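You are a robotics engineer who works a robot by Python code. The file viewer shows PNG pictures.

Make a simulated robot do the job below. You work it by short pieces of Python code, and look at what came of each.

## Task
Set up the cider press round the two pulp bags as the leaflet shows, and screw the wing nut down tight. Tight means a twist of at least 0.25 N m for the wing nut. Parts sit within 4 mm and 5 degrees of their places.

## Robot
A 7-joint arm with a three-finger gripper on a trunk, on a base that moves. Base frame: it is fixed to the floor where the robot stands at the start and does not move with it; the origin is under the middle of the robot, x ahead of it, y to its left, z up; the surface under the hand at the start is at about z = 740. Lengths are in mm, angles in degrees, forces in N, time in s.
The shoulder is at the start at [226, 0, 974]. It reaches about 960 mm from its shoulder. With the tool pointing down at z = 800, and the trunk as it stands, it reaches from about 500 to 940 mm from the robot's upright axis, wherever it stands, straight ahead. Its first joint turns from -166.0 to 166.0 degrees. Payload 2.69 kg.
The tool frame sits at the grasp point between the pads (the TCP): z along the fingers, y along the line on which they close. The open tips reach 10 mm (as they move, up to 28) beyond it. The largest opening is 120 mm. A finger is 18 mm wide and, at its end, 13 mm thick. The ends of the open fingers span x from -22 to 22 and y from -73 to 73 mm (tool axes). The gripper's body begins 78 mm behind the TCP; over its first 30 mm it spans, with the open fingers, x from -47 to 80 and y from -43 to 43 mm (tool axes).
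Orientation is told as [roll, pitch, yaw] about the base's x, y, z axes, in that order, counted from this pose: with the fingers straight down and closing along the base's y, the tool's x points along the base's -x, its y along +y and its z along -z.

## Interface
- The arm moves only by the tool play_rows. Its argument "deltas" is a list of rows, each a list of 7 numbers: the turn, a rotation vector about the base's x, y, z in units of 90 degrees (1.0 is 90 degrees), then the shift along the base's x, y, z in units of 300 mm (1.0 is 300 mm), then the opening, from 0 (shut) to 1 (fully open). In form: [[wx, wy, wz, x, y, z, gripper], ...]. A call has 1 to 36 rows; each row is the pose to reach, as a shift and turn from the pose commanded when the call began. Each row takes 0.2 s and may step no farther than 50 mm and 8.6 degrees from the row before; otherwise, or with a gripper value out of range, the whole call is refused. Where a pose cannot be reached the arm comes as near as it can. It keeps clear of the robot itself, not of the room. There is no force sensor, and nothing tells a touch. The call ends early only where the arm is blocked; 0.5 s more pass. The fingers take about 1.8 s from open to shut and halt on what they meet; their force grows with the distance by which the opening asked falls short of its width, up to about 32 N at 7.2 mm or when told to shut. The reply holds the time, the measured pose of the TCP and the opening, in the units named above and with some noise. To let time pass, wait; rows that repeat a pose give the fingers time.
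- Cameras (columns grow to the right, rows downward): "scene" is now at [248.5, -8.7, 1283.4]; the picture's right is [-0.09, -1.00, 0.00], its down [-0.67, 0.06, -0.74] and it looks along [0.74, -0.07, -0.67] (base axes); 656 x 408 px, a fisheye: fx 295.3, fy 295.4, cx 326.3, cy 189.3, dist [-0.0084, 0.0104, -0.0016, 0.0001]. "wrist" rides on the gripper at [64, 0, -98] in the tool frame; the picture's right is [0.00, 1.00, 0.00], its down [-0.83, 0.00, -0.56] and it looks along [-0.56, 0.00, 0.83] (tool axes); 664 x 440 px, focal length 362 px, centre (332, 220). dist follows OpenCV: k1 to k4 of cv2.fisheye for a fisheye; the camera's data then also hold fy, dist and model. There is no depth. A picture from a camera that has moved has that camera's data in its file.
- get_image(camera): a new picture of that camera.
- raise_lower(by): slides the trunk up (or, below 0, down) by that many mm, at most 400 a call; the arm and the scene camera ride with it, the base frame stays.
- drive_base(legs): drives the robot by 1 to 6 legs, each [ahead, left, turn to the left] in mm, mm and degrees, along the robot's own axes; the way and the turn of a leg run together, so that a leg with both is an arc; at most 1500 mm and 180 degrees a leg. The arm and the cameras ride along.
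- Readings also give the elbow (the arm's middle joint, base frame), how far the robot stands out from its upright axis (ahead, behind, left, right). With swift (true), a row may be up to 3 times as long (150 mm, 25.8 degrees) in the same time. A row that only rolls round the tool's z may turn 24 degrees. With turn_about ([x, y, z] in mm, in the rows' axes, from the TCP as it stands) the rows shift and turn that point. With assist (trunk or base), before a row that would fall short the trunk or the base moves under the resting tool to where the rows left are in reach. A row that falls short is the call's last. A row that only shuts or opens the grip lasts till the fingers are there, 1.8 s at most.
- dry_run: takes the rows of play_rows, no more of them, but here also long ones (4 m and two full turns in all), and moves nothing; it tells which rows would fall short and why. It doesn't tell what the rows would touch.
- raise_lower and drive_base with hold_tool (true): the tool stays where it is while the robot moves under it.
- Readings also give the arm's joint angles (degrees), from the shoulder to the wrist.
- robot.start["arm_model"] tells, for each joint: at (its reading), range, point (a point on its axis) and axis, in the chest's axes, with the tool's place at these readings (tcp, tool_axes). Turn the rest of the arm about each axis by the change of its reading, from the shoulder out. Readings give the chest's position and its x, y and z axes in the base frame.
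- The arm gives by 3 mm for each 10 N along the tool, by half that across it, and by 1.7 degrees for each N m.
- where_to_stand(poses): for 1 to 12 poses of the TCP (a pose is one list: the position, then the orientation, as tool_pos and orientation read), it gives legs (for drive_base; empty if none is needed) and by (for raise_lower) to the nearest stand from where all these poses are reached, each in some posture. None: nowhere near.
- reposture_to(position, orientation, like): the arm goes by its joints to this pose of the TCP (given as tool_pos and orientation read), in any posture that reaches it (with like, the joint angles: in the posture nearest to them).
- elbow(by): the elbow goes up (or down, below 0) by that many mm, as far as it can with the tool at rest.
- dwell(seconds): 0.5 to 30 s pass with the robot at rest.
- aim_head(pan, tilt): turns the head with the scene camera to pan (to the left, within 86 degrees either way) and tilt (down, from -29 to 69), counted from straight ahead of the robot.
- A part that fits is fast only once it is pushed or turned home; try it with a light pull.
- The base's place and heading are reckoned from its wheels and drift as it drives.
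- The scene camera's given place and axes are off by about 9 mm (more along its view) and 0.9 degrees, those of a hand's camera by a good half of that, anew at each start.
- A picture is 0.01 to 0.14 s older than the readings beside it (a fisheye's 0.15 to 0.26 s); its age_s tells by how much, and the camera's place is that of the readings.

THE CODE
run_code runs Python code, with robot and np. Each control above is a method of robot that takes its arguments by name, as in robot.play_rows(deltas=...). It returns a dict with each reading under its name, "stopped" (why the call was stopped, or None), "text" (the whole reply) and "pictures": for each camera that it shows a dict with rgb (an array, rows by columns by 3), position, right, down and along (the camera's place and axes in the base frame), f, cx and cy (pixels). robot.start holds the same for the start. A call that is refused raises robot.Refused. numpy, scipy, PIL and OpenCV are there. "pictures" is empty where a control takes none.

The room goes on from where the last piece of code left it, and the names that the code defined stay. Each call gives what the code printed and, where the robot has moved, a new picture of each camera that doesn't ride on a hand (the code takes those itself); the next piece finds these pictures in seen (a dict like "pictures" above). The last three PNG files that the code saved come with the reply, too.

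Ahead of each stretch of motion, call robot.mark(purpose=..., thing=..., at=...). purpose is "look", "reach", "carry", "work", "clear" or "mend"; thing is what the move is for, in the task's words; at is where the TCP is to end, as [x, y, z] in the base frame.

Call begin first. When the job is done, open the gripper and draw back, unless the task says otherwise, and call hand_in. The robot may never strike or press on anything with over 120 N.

Request:
begin()

```text
The code runs in /workdir/runs/start0.
clock: 0.0
tool_pos: [503.8, -151.2, 999.9]
orientation: [0.0, 0.0, 0.0]
width: 120.1
joint angles: [90.2, 101.0, -50.6, 122.2, -56.9, 115.2, -136.5]
elbow: [252.5, -349.4, 1063.7]
trunk travel left (down, up): [-551.0, 62.0]
robot x, y, heading: [-0.2, -2.7, -0.3]
stands out: [554.0, 306.0, 306.0, 421.0]
chest position: [125.9, -0.4, 974.4]
chest axes: [[1.0, 0.0, 0.0], [0.0, 1.0, 0.0], [0.0, 0.0, 1.0]]
head pan, tilt: [-5.4, 42.2]
at 0 s; pictures: scene
```

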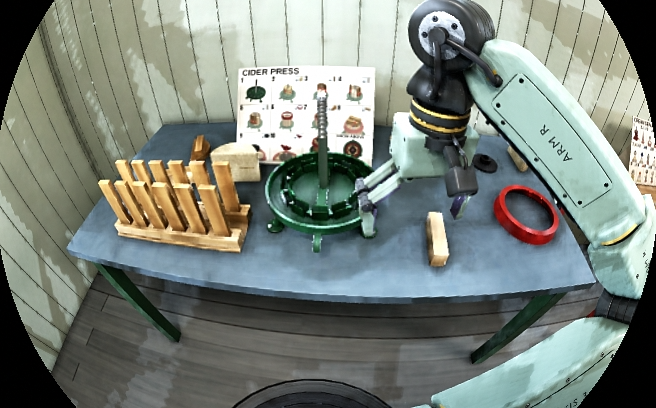

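```python
import numpy as np, cv2, os
from PIL import Image
print(os.getcwd())
print({k:v for k,v in robot.start.items() if k not in('pictures',)})
s=robot.get_image(camera='scene'); w=robot.get_image(camera='wrist')
print(s.keys())
ps=s['pictures']['scene']; pw=w['pictures']['wrist']
print({k:v for k,v in ps.items() if k!='rgb'})
print({k:v for k,v in pw.items() if k!='rgb'})
Image.fromarray(ps['rgb']).resize((1968,1224),Image.LANCZOS).save('s0.png')
Image.fromarray(pw['rgb']).resize((1328,880),Image.LANCZOS).save('w0.png')
```

```text
/workdir/runs/start0
{'stopped': None, 'text': 'clock: 0.0\ntool_pos: [503.8, -151.2, 999.9]\norientation: [0.0, 0.0, 0.0]\nwidth: 120.1\njoint angles: [90.2, 101.0, -50.6, 122.2, -56.9, 115.2, -136.5]\nelbow: [252.5, -349.4, 1063.7]\ntrunk travel left (down, up): [-551.0, 62.0]\nrobot x, y, heading: [-0.2, -2.7, -0.3]\nstands out: [554.0, 306.0, 306.0, 421.0]\nchest position: [125.9, -0.4, 974.4]\nchest axes: [[1.0, 0.0, 0.0], [0.0, 1.0, 0.0], [0.0, 0.0, 1.0]]\nhead pan, tilt: [-5.4, 42.2]', 'clock': 0.0, 'tool_pos': [503.8, -151.2, 999.9], 'orientation': [0.0, 0.0, 0.0], 'width': 120.1, 'joint angles': [90.2, 101.0, -50.6, 122.2, -56.9, 115.2, -136.5], 'elbow': [252.5, -349.4, 1063.7], 'trunk travel left (down, up)': [-551.0, 62.0], 'robot x, y, heading': [-0.2, -2.7, -0.3], 'stands out': [554.0, 306.0, 306.0, 421.0], 'chest position': [125.9, -0.4, 974.4], 'chest axes': [[1.0, 0.0, 0.0], [0.0, 1.0, 0.0], [0.0, 0.0, 1.0]], 'head pan, tilt': [-5.4, 42.2], 'arm_model': {'at': [90.17, 101.02, -50.59, 122.19, -56.93, 115.16, -136.45], 'range': [[-164.0, 164.0], [-66.0, 124.0], [-147.0, 147.0], [2.0, 147.0], [-164.0, 164.0], [-115.0, 115.0], [-172.0, 172.0]], 'point': [[100.0, 0.0, 100.0], [100.0, 0.0, 0.0], [99.7, -106.0, 20.7], [126.2, -349.2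, 90.8], [216.2, -304.4, 157.3], [376.7, -151.7, 261.4], [376.7, -151.7, 191.4]], 'axis': [[0.0, 0.0, -1.0], [-1.0, 0.003, 0.0], [-0.0029, -0.9815, 0.1912], [-0.6345, 0.1496, 0.7583], [0.6557, 0.6237, 0.4256], [-0.6892, 0.7246, -0.0001], [0.0003, 0.0002, -1.0]], 'slides': [False, False, False, False, False, False, False], 'tcp': [376.8, -151.7, 26.0], 'tool_axes': [[-1.0, -0.0003, -0.0003], [-0.0003, 1.0, 0.0002], [0.0003, 0.0002, -1.0]]}}
dict_keys(['stopped', 'text', 'taken', 'pictures'])
{'position': array([ 248.5,   -8.7, 1283.4]), 'right': array([-0.0939, -0.9956,  0.    ]), 'down': array([-0.6686,  0.0631, -0.741 ]), 'along': array([ 0.7377, -0.0696, -0.6715]), 'f': 295.3, 'cx': 326.3, 'cy': 189.3, 'fy': 295.4, 'dist': array([-0.0084,  0.0104, -0.0016,  0.0001]), 'model': 'fisheye', 'age_s': 0.26}
{'position': array([ 437.9, -152. , 1097.8]), 'right': array([-6.e-03,  1.e+00, -3.e-04]), 'down': array([0.8308, 0.0051, 0.5565]), 'along': array([ 0.5565,  0.0031, -0.8308]), 'f': 362.3, 'cx': 332.0, 'cy': 220.0, 'age_s': 0.018}
at 0 s; pictures: s0.png, w0.png
```

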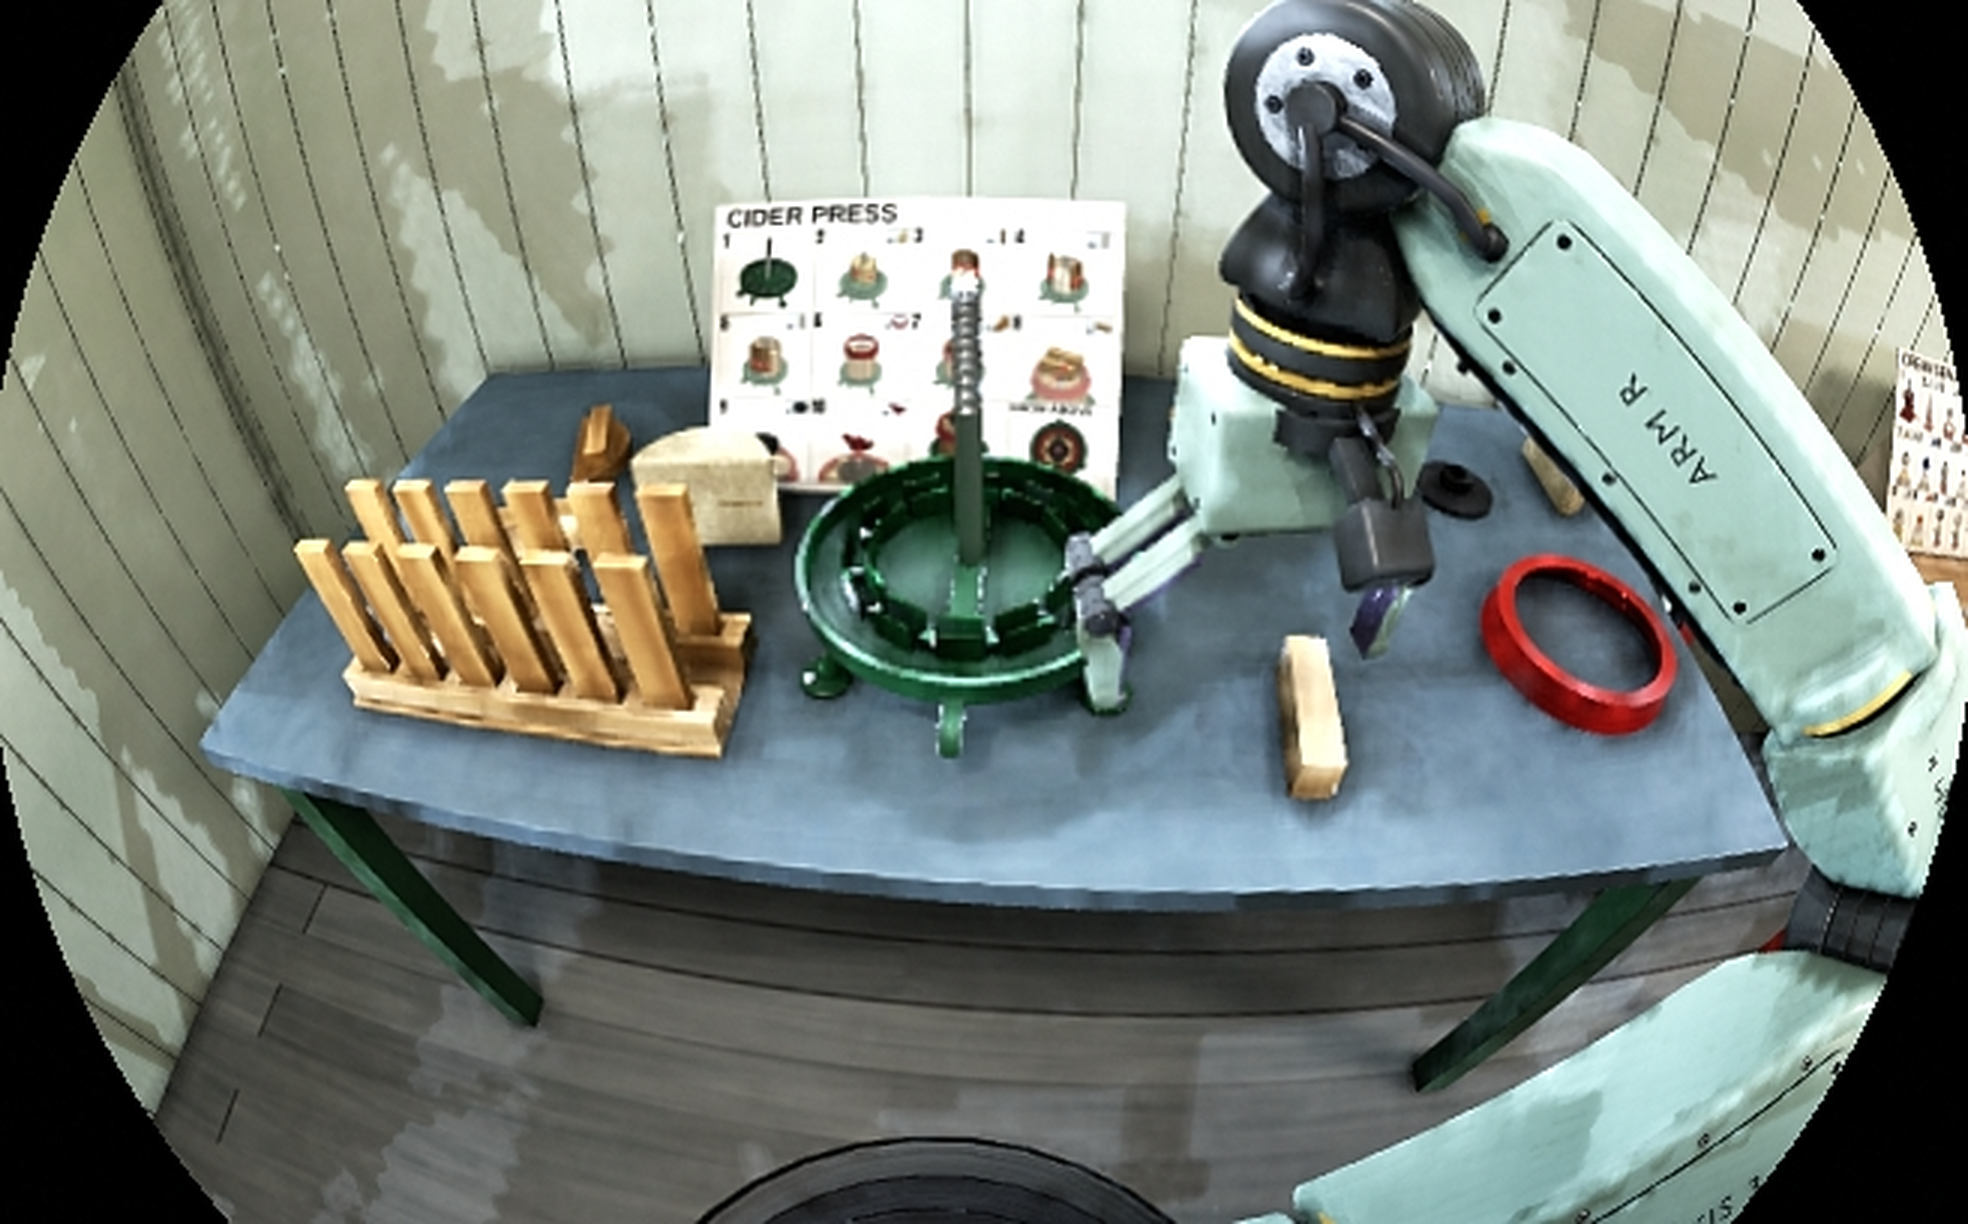

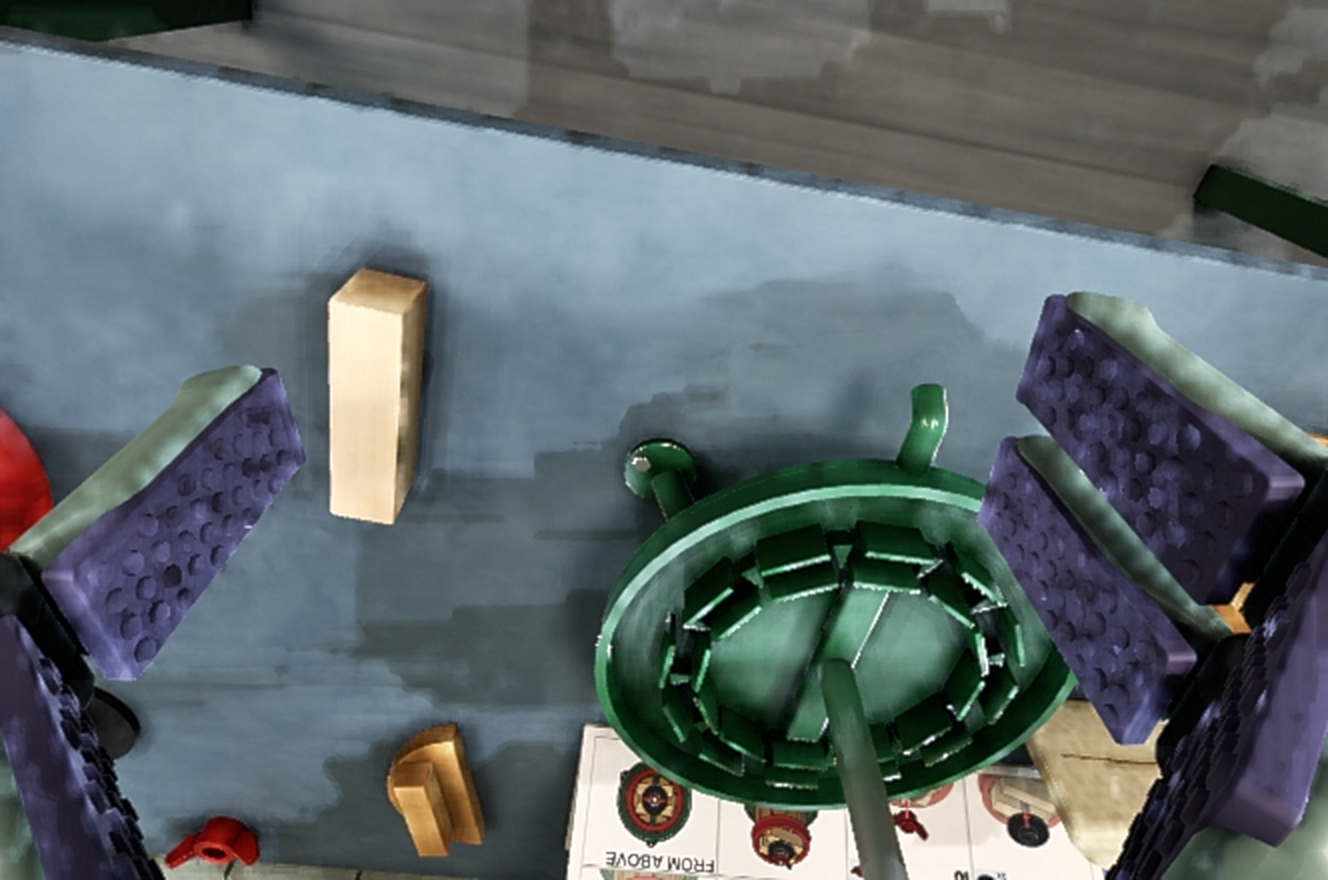

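```python
import numpy as np, cv2, pickle, time
from PIL import Image, ImageDraw
from scipy.spatial.transform import Rotation as Rot, Slerp
np.set_printoptions(precision=1,suppress=True,linewidth=160)
R0=np.diag([-1.,1,-1])
def o2R(o): return Rot.from_euler('xyz',o,degrees=True).as_matrix()@R0
def R2o(R): return Rot.from_matrix(R@R0.T).as_euler('xyz',degrees=True)
def camR(p): return np.array([p['right'],p['down'],p['along']]).T
def ray(p,u,v):
    if p.get('model')=='fisheye':
        K=np.array([[p['f'],0,p['cx']],[0,p['fy'],p['cy']],[0,0,1.]])
        x=(u-p['cx'])/p['f']; y=(v-p['cy'])/p['fy']; td=np.hypot(x,y); k=p['dist']; t=td
        for i in range(10):
            t=t-(t*(1+k[0]*t**2+k[1]*t**4+k[2]*t**6+k[3]*t**8)-td)/(1+3*k[0]*t**2+5*k[1]*t**4+7*k[2]*t**6+9*k[3]*t**8)
        d=np.array([x/td*np.sin(t),y/td*np.sin(t),np.cos(t)])
    else:
        d=np.array([(u-p['cx'])/p['f'],(v-p['cy'])/p['f'],1.])
    d=camR(p)@d
    return np.array(p['position'],float),d/np.linalg.norm(d)
def hit(p,u,v,z):
    o,d=ray(p,u,v); return o+d*(z-o[2])/d[2]
def proj(p,P):
    P=np.atleast_2d(P).astype(float); c=(P-p['position'])@camR(p)
    if p.get('model')=='fisheye':
        r=np.hypot(c[:,0],c[:,1])+1e-9; t=np.arctan2(r,c[:,2]); k=p['dist']
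        td=t*(1+k[0]*t**2+k[1]*t**4+k[2]*t**6+k[3]*t**8)
        return np.c_[p['cx']+p['f']*td*c[:,0]/r,p['cy']+p['fy']*td*c[:,1]/r]
    return np.c_[p['cx']+p['f']*c[:,0]/c[:,2],p['cy']+p['f']*c[:,1]/c[:,2]]
def tri(obs):
    A=np.zeros((3,3));b=np.zeros(3);rs=[ray(*o) for o in obs]
    for o,d in rs:
        M=np.eye(3)-np.outer(d,d);A+=M;b+=M@o
    P=np.linalg.solve(A,b)
    return P,[round(float(np.linalg.norm(np.cross(P-o,d))),1) for o,d in rs]
def snap(cam='wrist',n=4):
    ims=[]
    for i in range(n):
        r=robot.get_image(camera=cam); p=r['pictures'][cam]; ims.append(p['rgb'].astype(np.float32))
    p=dict(p); p['rgb']=np.clip(np.mean(ims,0)+.5,0,255).astype(np.uint8); return p
def crop(p,name,box=None,k=None,grid=20,pts=None,gamma=1.0,flip=False):
    im=p['rgb'] if isinstance(p,dict) else p
    if gamma!=1: im=(255*(im/255.)**gamma).astype(np.uint8)
    H,W=im.shape[:2]
    if box is None: box=(0,0,W,H)
    x0,y0,x1,y1=[int(b) for b in box]; x0=max(x0,0);y0=max(y0,0);x1=min(x1,W);y1=min(y1,H)
    if k is None: k=max(1,int(min(1500/(x1-x0),1100/(y1-y0))))
    I=Image.fromarray(im[y0:y1,x0:x1]).resize(((x1-x0)*k,(y1-y0)*k),Image.BICUBIC); D=ImageDraw.Draw(I)
    f=lambda u,v:((u-x0+.5)*k,(v-y0+.5)*k)
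    if grid:
        for u in range((x0//grid+1)*grid,x1,grid):
            X=f(u,0)[0]; D.line([(X,0),(X,8)],fill=(255,255,0)); D.text((X+2,8),str(u),fill=(255,255,0))
            for v in range((y0//grid+1)*grid,y1,grid):
                X,Y=f(u,v); D.line([(X-2,Y),(X+2,Y)],fill=(255,0,255)); D.line([(X,Y-2),(X,Y+2)],fill=(255,0,255))
        for v in range((y0//grid+1)*grid,y1,grid):
            Y=f(0,v)[1]; D.line([(0,Y),(8,Y)],fill=(255,255,0)); D.text((10,Y-5),str(v),fill=(255,255,0))
    if pts is not None:
        for q in pts:
            q=np.atleast_2d(q)
            if len(q)==1:
                X,Y=f(*q[0]); D.ellipse([X-3,Y-3,X+3,Y+3],outline=(0,255,255))
            else: D.line([f(*a) for a in q],fill=(0,255,255))
    if flip: I=I.rotate(180)
    I.save(name)
S0=snap('scene',8); W0=snap('wrist',8)
crop(S0,'a.png',(225,55,390,180),grid=0)
crop(S0,'b.png',(80,110,300,270))
for n,(u,v,z) in dict(rodbase=(323,187,790),leafBL=(237,163,740),leafBR=(372,167,740),blk=(438,255,740),ring=(526,218,760),wash=(485,163,745),tabFL=(67,248,740),tabFR=(596,282,740),tabBL=(163,125,740),bag=(245,181,740)).items(): print(n,hit(S0,u,v,z))
print(tri([(S0,323,187),(W0,420,336)]), tri([(S0,316.5,250),(W0,465,194)]),tri([(S0,432,257),(W0,201,157)]))
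```

```text
rodbase [799.9 -52.4 790. ]
leafBL [995.1 204.2 740. ]
leafBR [ 932.4 -212.   740. ]
blk [ 594.8 -302.1  740. ]
ring [ 652.2 -607.4  760. ]
wash [ 921.8 -613.9  745. ]
tabFL [661.3 718.  740. ]
tabFR [ 405.8 -755.5  740. ]
tabBL [1321.2  595.5  740. ]
bag [903.4 166.9 740. ]
(array([765.7, -50.6, 829.1]), [6.5, 6.5]) (array([611.1, -21.9, 788.8]), [2.1, 2.1]) (array([ 613.7, -303.9,  704.7]), [0.5, 0.5])
at 0 s; pictures: a.png, b.png
```

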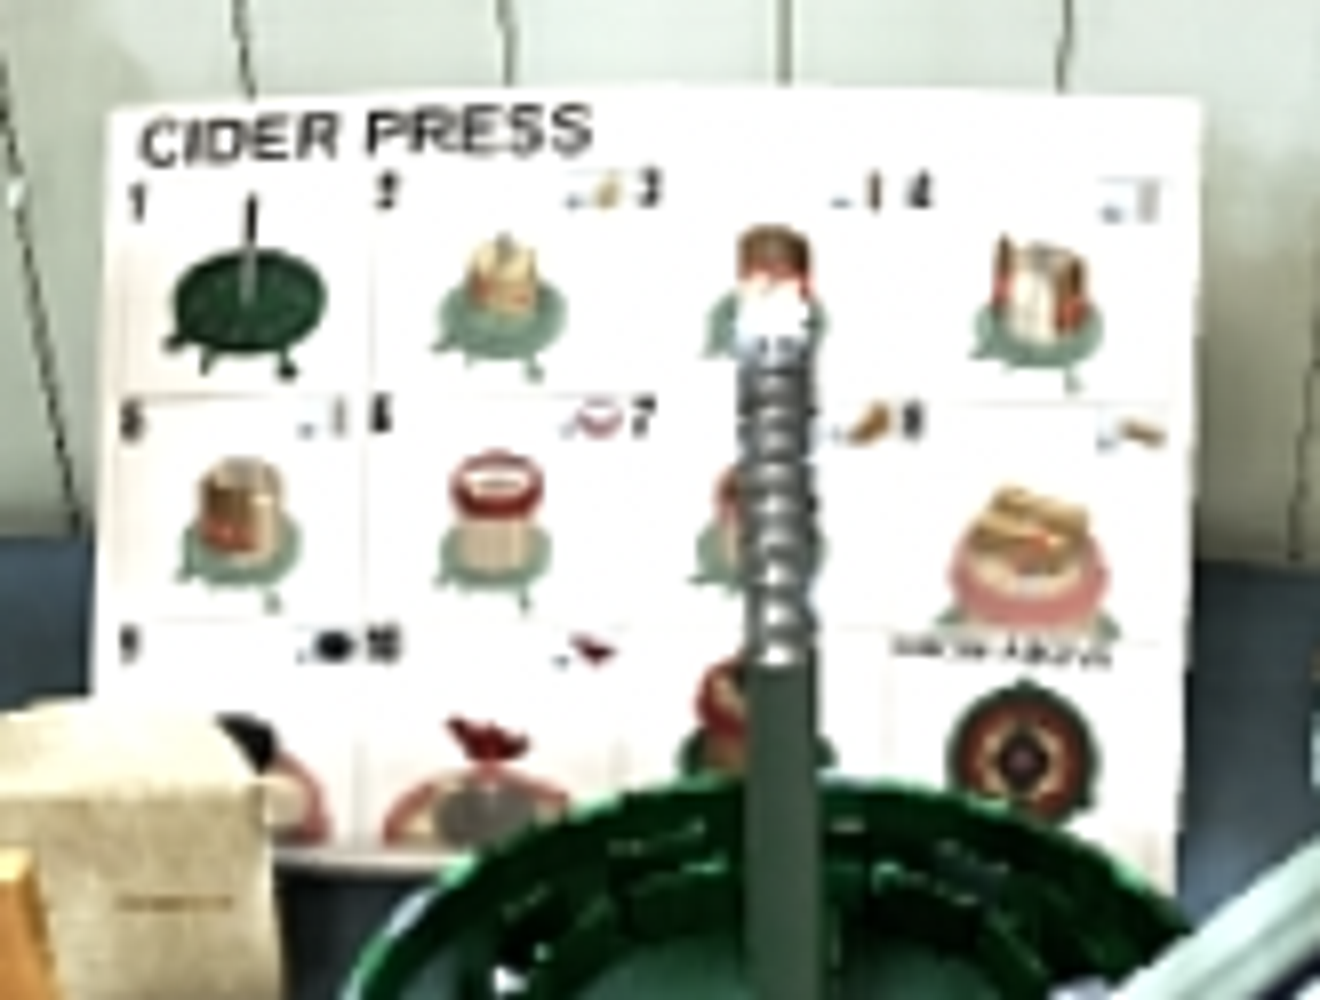

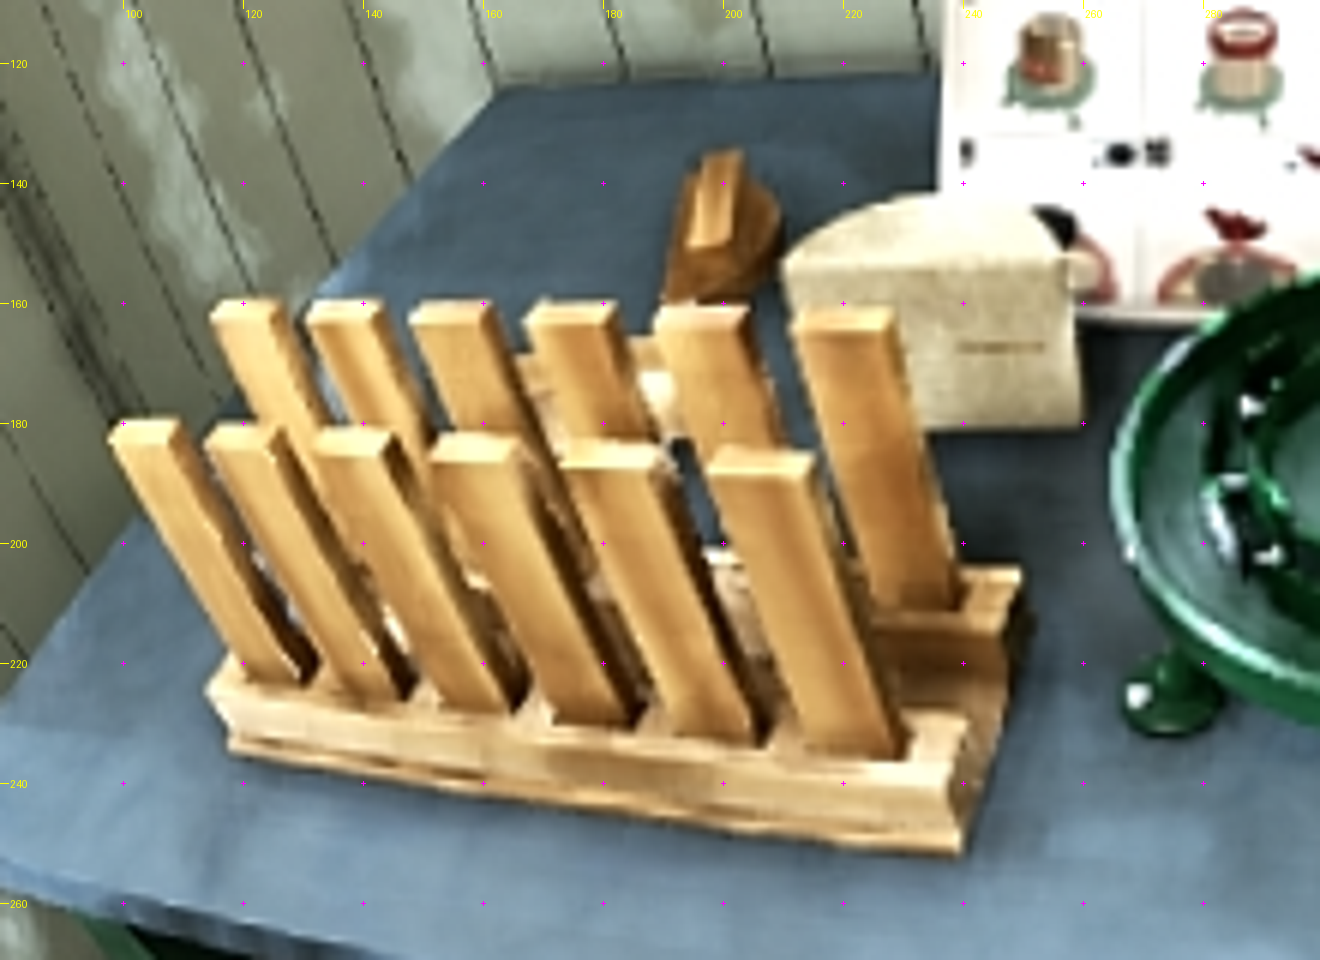

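```python
from scipy.optimize import least_squares
AM=robot.start['arm_model']
AT=np.array(AM['at']);RNG=np.array(AM['range']);PT=np.array(AM['point']);AX=np.array(AM['axis']);AX/=np.linalg.norm(AX,axis=1)[:,None]
TCP0=np.array(AM['tcp']);TA0=Rot.from_matrix(np.array(AM['tool_axes']).T).as_matrix()
def fk(q,allp=False):
    R=np.eye(3);t=np.zeros(3);ps=[]
    for i in range(7):
        ps.append(R@PT[i]+t)
        Ri=Rot.from_rotvec(AX[i]*np.radians(q[i]-AT[i])).as_matrix()
        t=t+R@(PT[i]-Ri@PT[i]);R=R@Ri
    if allp: return R@TCP0+t,R@TA0,np.array(ps)
    return R@TCP0+t,R@TA0
last=robot.start
def chest(r=None):
    r=r or last; return np.array(r['chest position']),np.array(r['chest axes']).T
def ik(P,R,q0,ch=None,w=0.02):
    c,A=ch or chest()
    Pl=A.T@(np.array(P)-c);Rl=A.T@R
    def f(q):
        p,r=fk(q); return np.r_[p-Pl,Rot.from_matrix(r@Rl.T).as_rotvec()*300,w*(q-q0)]
    s=least_squares(f,np.clip(q0,RNG[:,0]+.01,RNG[:,1]-.01),bounds=(RNG[:,0],RNG[:,1]))
    return s.x,np.linalg.norm(s.fun[:6])
cmdP=np.array(last['tool_pos']);cmdR=o2R(last['orientation']);cmdG=1.0
def mkrows(poses,P0=None,R0_=None):
    P0=cmdP if P0 is None else P0; R0_=cmdR if R0_ is None else R0_
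    return [[*map(float,Rot.from_matrix(R@R0_.T).as_rotvec()/(np.pi/2)),*map(float,(np.array(P)-P0)/300),float(g)] for P,R,g in poses]
def dry(P,o):
    R=o2R(o) if np.ndim(o)==1 else o
    return robot.dry_run(deltas=mkrows([(P,R,cmdG)]))['text']
# rod top and leaflet corners
o,d=ray(S0,321.5,95)
for x in (745,765,785): print('rod top',o+d*(x-o[0])/d[0])
for (u,v) in [(238.5,68),(375,67)]:
    o,d=ray(S0,u,v)
    for z in (950,1000): print('leaf top',o+d*(z-o[2])/d[2])
print(tri([(S0,372,166),(W0,292,363)]))
print(dry([720,-50,1150],[0,0,0]))
print(dry([720,-170,1100],[0,-20,20]))
print(dry([760,-50,1120],[0,0,90]))
```

```text
rod top [ 745.   -46.8 1063. ]
rod top [ 765.   -48.3 1054.1]
rod top [ 785.   -49.9 1045.2]
leaf top [1304.9  215.3  950. ]
leaf top [1146.5  181.7 1000. ]
leaf top [1240.6 -275.6  950. ]
leaf top [1091.8 -235.6 1000. ]
(array([ 911.1, -206.6,  766. ]), [4.6, 4.6])
would fall short: row 1 (row 1: joint 2, 6 at its end (1 is at the shoulder); short by 48.0 mm and 0.0 degrees; the last pose is in reach with the trunk moved by 50.0 mm; with assist the robot looks for a place from which the rows are in reach)
every row is in reach
would fall short: row 1 (row 1: joint 6, 7 at its end (1 is at the shoulder); short by 179.0 mm and 54.0 degrees; the last pose is in reach with the trunk moved by 50.0 mm; with assist the robot looks for a place from which the rows are in reach)
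at 0 s; pictures: scene
```

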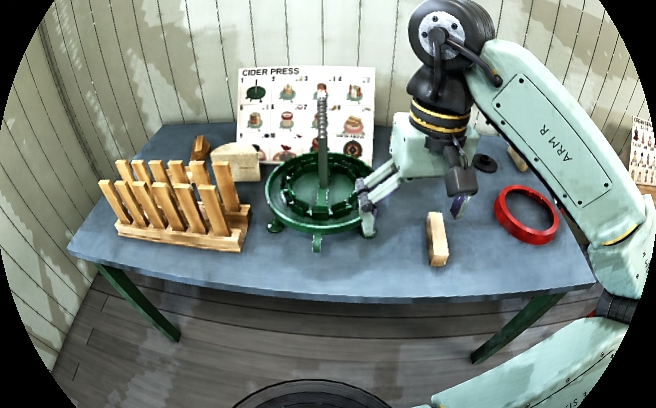

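```python
def upd(r):
    global last
    last=r; return r
def show(r=None):
    r=r or last
    print('t',r['clock'],'pos',r['tool_pos'],'o',r['orientation'],'w',r['width'],'q',r['joint angles'],'chest',r['chest position'],'stop',r['stopped'])
    print('   cmd',cmdP,R2o(cmdR),'err',np.array(r['tool_pos'])-cmdP)
def path(wps,v=40.,w=7.,ease=True,rnd=25.,P0=None,Rs=None,g0=None):
    """wps: (P,orientation or R or None,grip or None). rounded polyline, eased in and out"""
    P=[np.array(cmdP if P0 is None else P0,float)];Rr=[cmdR if Rs is None else Rs];G=[cmdG if g0 is None else g0]
    for p,o,g in wps:
        P.append(P[-1] if p is None else np.array(p,float)); Rr.append(Rr[-1] if o is None else (o2R(o) if np.ndim(o)==1 else o)); G.append(G[-1] if g is None else g)
    L=[max(np.linalg.norm(P[i+1]-P[i])/v,np.degrees(Rot.from_matrix(Rr[i+1]@Rr[i].T).magnitude())/w,1e-3) for i in range(len(P)-1)]
    S=np.r_[0,np.cumsum(L)];T=S[-1]
    sl=Slerp(S,Rot.from_matrix(np.array(Rr)));P=np.array(P)
    if ease and T>1.5:
        n=int(np.ceil(T+1.2)); st=np.ones(n); st[0]=.5; st[-1]=.3
        if n>3: st[-2]=.75
        while T/st.sum()>1.0: st=np.insert(st,1,1.)
        ss=np.cumsum(st)/st.sum()*T
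    else:
        n=max(1,int(np.ceil(T))); ss=np.arange(1,n+1)/n*T
    out=[]
    for s in ss:
        s=min(s,T); h=min(rnd/v,s,T-s)
        sm=np.clip(s+np.linspace(-h,h,7),0,T)
        p=np.array([np.interp(sm,S,P[:,k]).mean() for k in range(3)])
        out.append((p,sl(s).as_matrix(),float(np.interp(s,S,G))))
    return out
def play(poses,**kw):
    global cmdP,cmdR,cmdG
    for i in range(0,len(poses),36):
        ch=poses[i:i+36]
        r=upd(robot.play_rows(deltas=mkrows(ch),**kw))
        if r['stopped']:
            print('STOPPED',r['stopped']); print(r['text'])
            cmdP=np.array(r['tool_pos']);cmdR=o2R(r['orientation']);cmdG=ch[-1][2]
            raise RuntimeError('stopped')
        cmdP,cmdR,cmdG=np.array(ch[-1][0]),ch[-1][1],ch[-1][2]
    return r
def go(wps,**kw): 
    r=play(path(wps,**kw)); show(); return r
def dryp(poses):
    if len(poses)>36: poses=poses[::-1][::int(np.ceil(len(poses)/36))][::-1]
    return robot.dry_run(deltas=mkrows(poses))['text']
robot.mark(purpose='look',thing='leaflet',at=[860,-45,1085])
r=upd(robot.raise_lower(by=60)); print(r['text'])
cmdP=cmdP+[0,0,60]; show()
S1=snap('scene',6); W1=snap('wrist',4)
pp=path([([740,-190,1120],[0,-20,0],None),([860,-45,1085],[0,-25,0],None)])
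print(len(pp),dryp(pp))
```

```text
clock: 1.3
tool_pos: [502.3, -150.9, 1059.5]
orientation: [0.0, 0.0, 0.0]
width: 120.1
joint angles: [90.1, 101.2, -50.4, 121.9, -56.7, 115.4, -136.4]
elbow: [255.2, -348.5, 1122.8]
trunk travel left (down, up): [-611.0, 2.0]
robot x, y, heading: [-0.2, -2.7, -0.3]
stands out: [555.0, 306.0, 306.0, 421.0]
chest position: [125.8, -1.4, 1031.3]
chest axes: [[1.0, 0.0, -0.0001], [0.0, 1.0, 0.0], [0.0001, 0.0, 1.0]]
head pan, tilt: [-5.4, 42.2]
t 1.3 pos [502.3, -150.9, 1059.5] o [0.0, 0.0, 0.0] w 120.1 q [90.1, 101.2, -50.4, 121.9, -56.7, 115.4, -136.4] chest [125.8, -1.4, 1031.3] stop None
   cmd [ 503.8 -151.2 1059.9] [0. 0. 0.] err [-1.5  0.3 -0.4]
13 every row is in reach
at 1 s; pictures: scene
```

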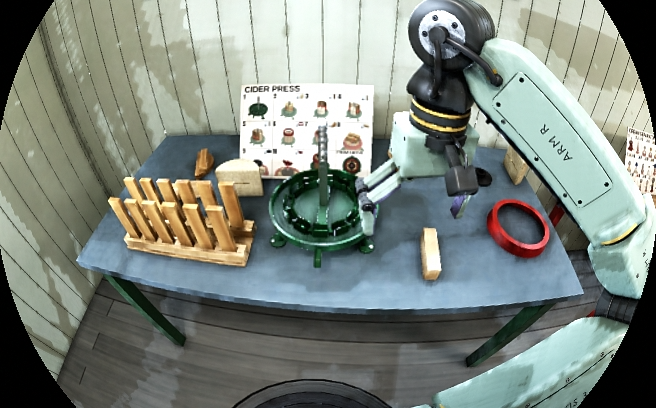

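```python
print(S1['position'],S1['along'],W1['position'])
crop(S0,'a.png',(280,80,370,200),k=8,grid=10)
crop(S1,'b.png',(280,110,370,230),k=8,grid=10)
crop(W1,'c.png',k=2)
```

```text
[ 248.6   -8.7 1340.3] [ 0.7 -0.1 -0.7] [ 438.4 -152.9 1157.4]
at 1 s; pictures: a.png, b.png, c.png
```

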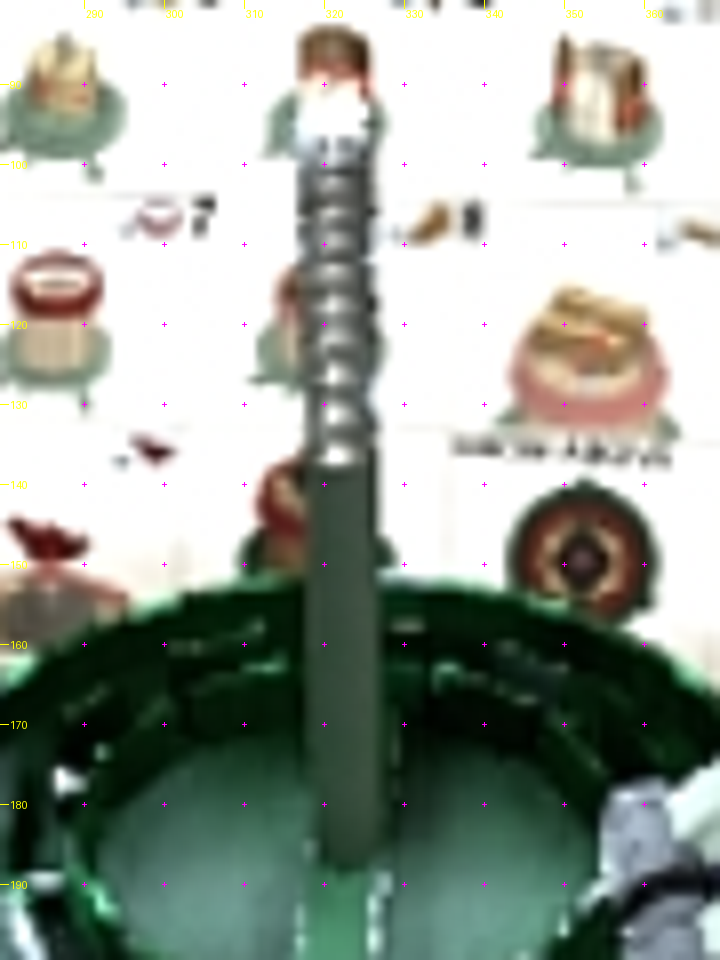

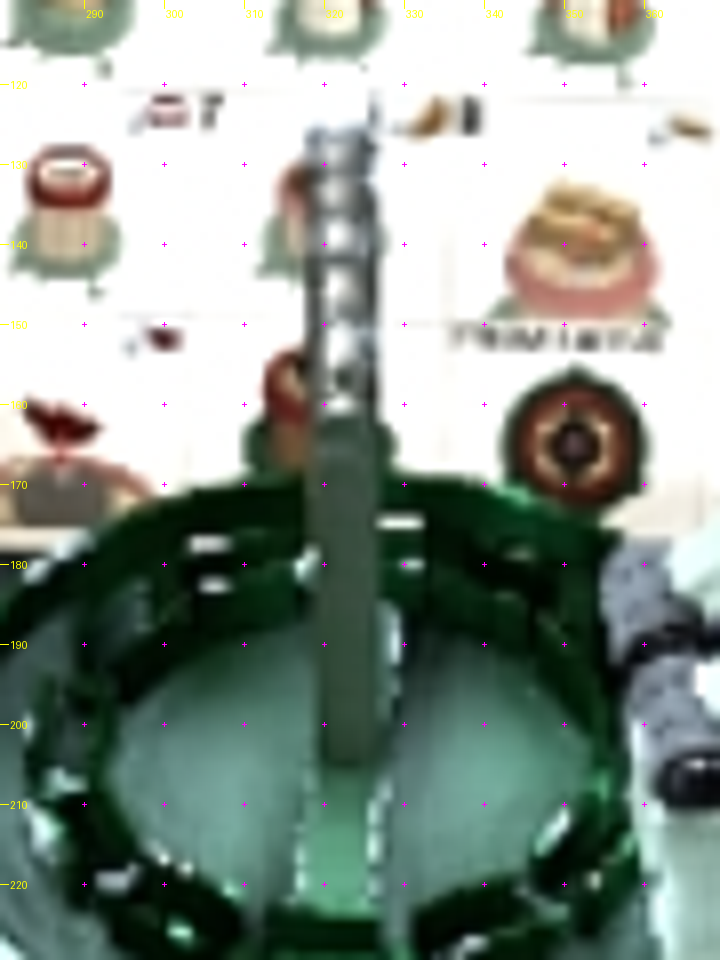

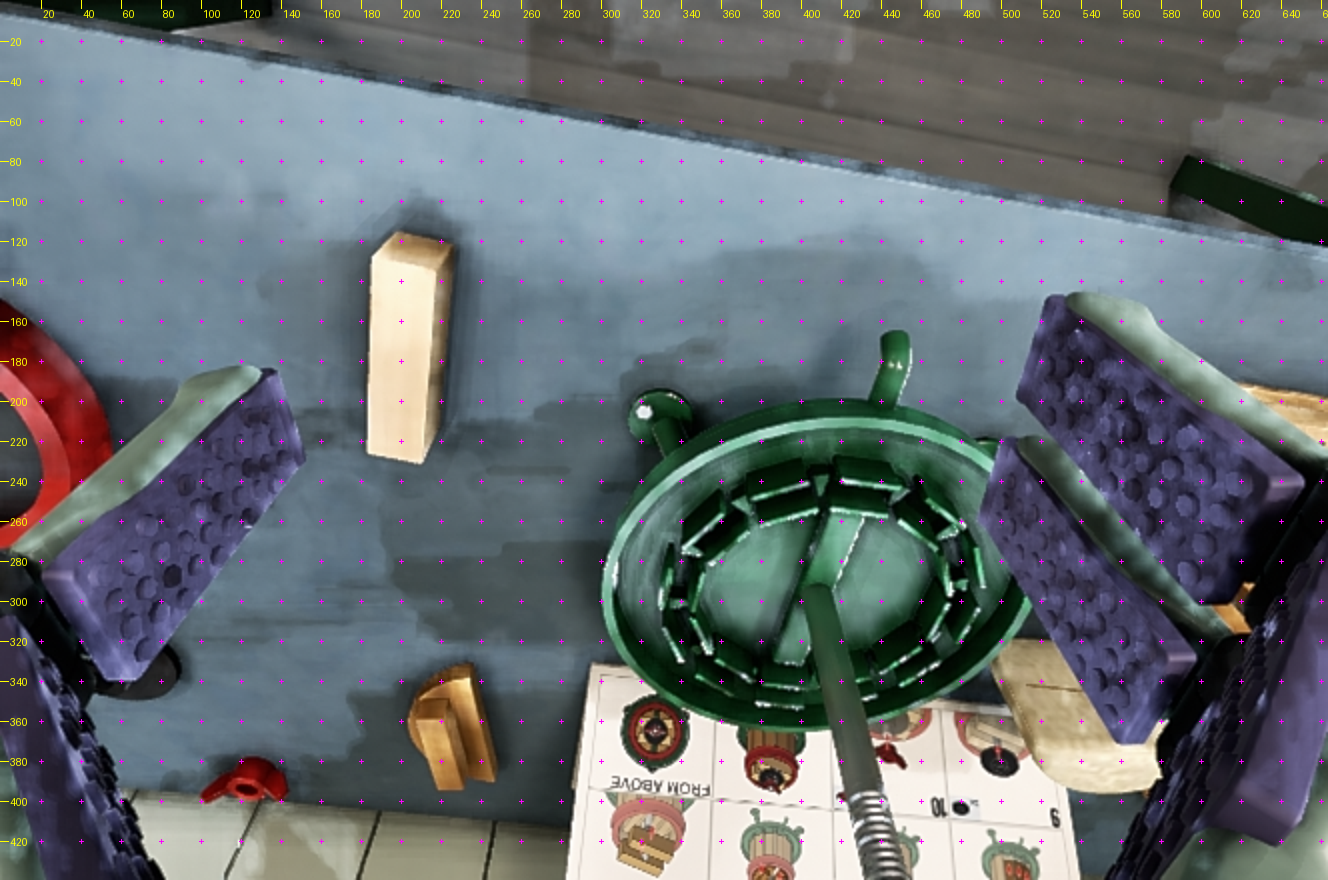

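```python
print(tri([(S0,321.7,137.5),(S1,322.3,161),(W1,432,396)]))
print(tri([(S0,321.5,93),(S1,322,122.5)]))
print(tri([(S0,322.5,188),(S1,323,205),(W1,408,292),(W0,417,329)]))
pp=path([([740,-190,1130],[0,-20,0],None),([860,-45,1100],[0,-25,0],None)])
print(len(pp),dryp(pp))
play(pp);show()
W2=snap('wrist',8); S2=snap('scene',6)
crop(W2,'a.png',k=2,grid=0,flip=True)
crop(S2,'b.png',k=2)
```

```text
(array([779.8, -50.3, 950.1]), [1.7, 5.6, 7.0])
(array([ 702.9,  -43.8, 1085.4]), [0.2, 0.2])
(array([779.4, -50.2, 810.5]), [4.0, 4.9, 4.6, 4.6])
13 every row is in reach
t 4.4 pos [858.9, -44.4, 1101.2] o [0.0, -24.7, -0.2] w 120.1 q [47.3, 112.4, -73.2, 77.5, -85.1, 90.0, -145.4] chest [125.9, 0.0, 1033.5] stop None
   cmd [ 860.  -45. 1100.] [  0. -25.   0.] err [-1.1  0.6  1.2]
at 4 s; pictures: scene, a.png, b.png
```

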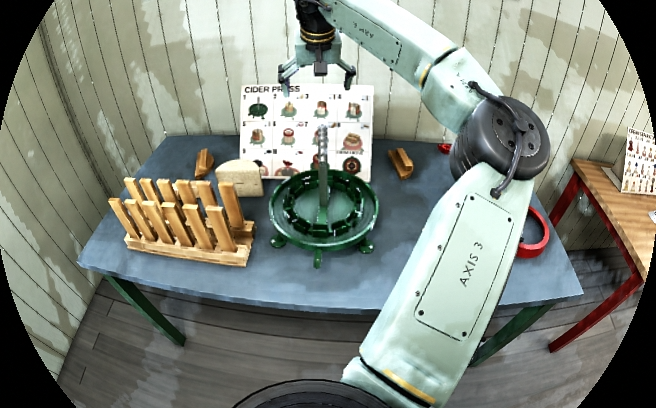

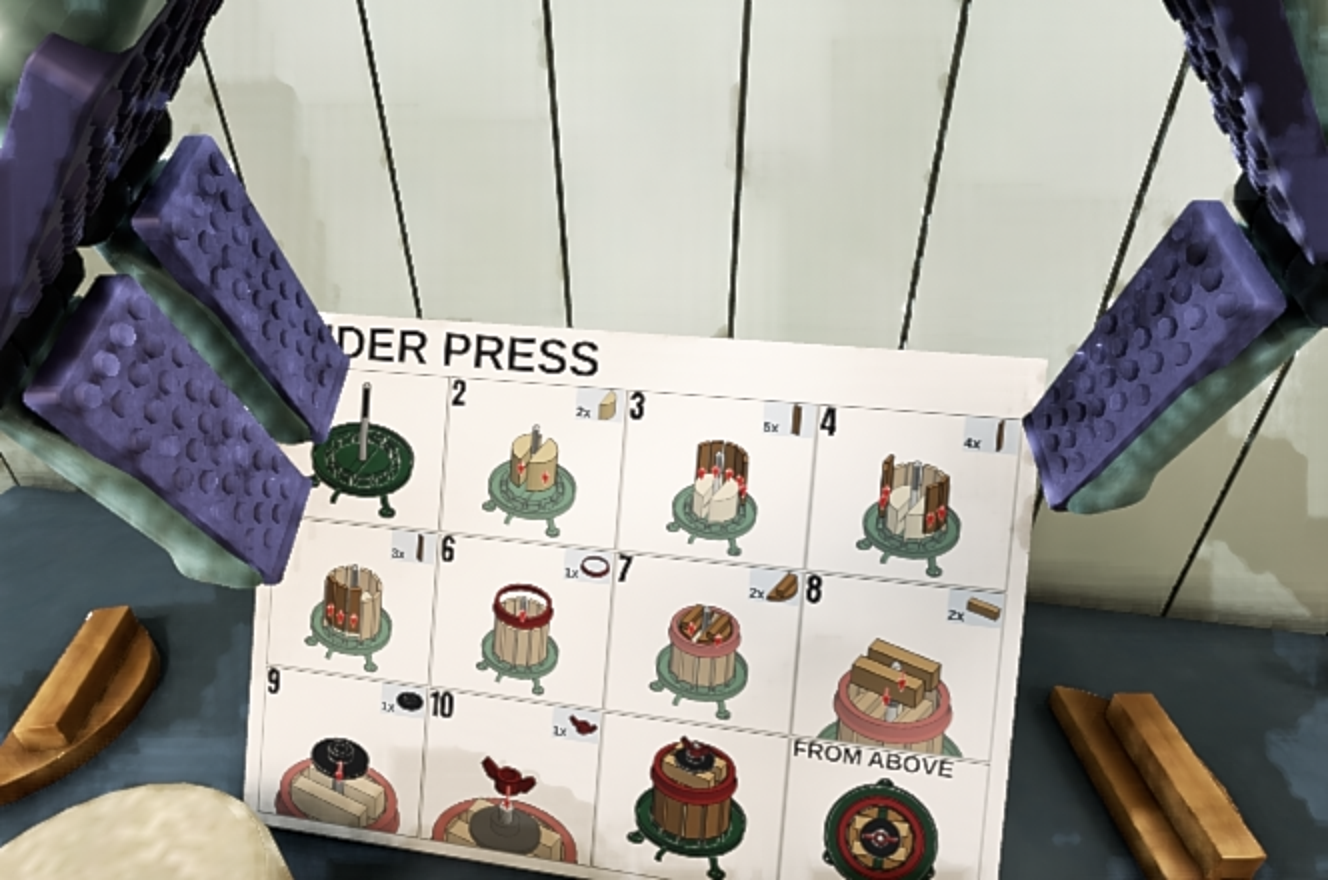

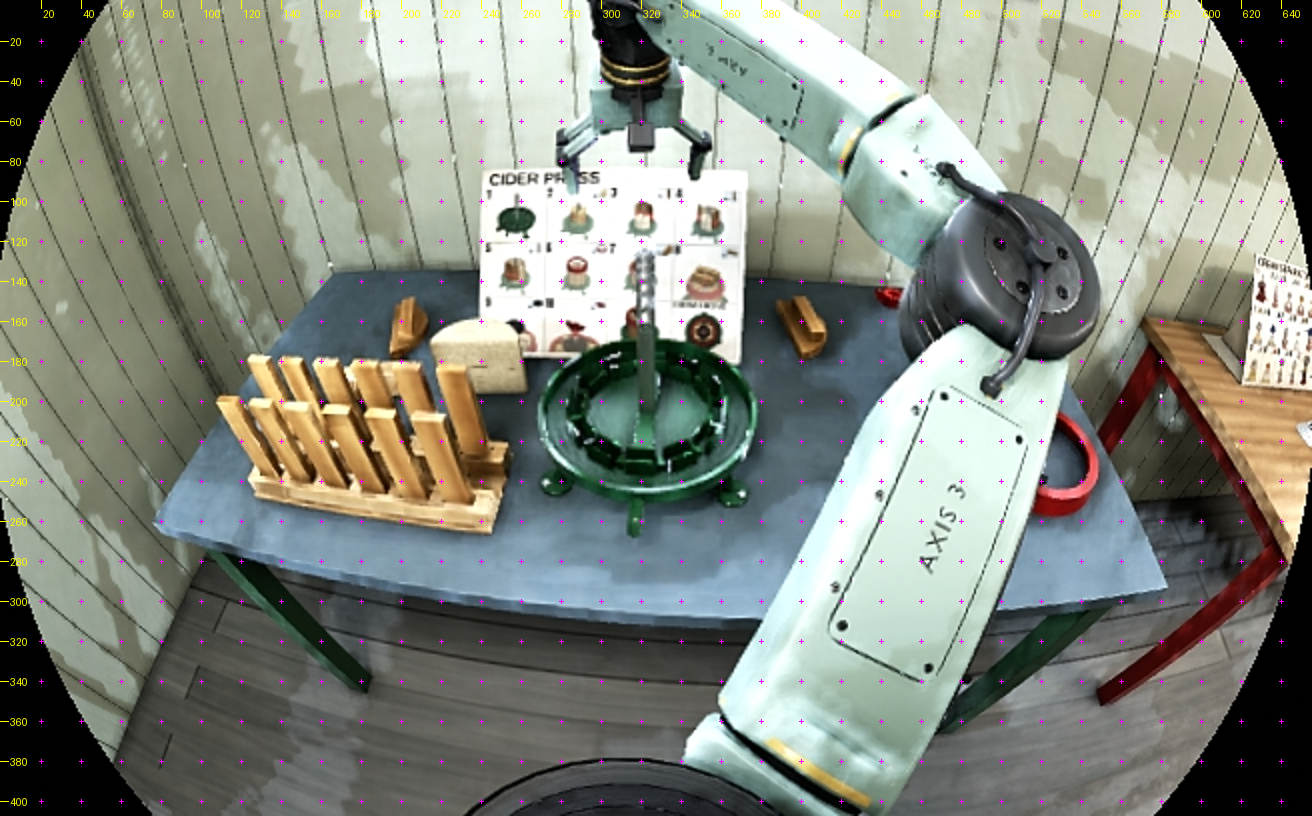

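```python
F=W2['rgb'][::-1,::-1].copy()
crop(F,'a.png',(150,180,340,345),k=7,grid=0,gamma=0.9)
crop(F,'b.png',(305,190,520,375),k=6,grid=0,gamma=0.9)
crop(F,'c.png',(125,330,510,440),k=4,grid=0,gamma=0.8)
```

```text
at 4 s; pictures: a.png, b.png, c.png
```

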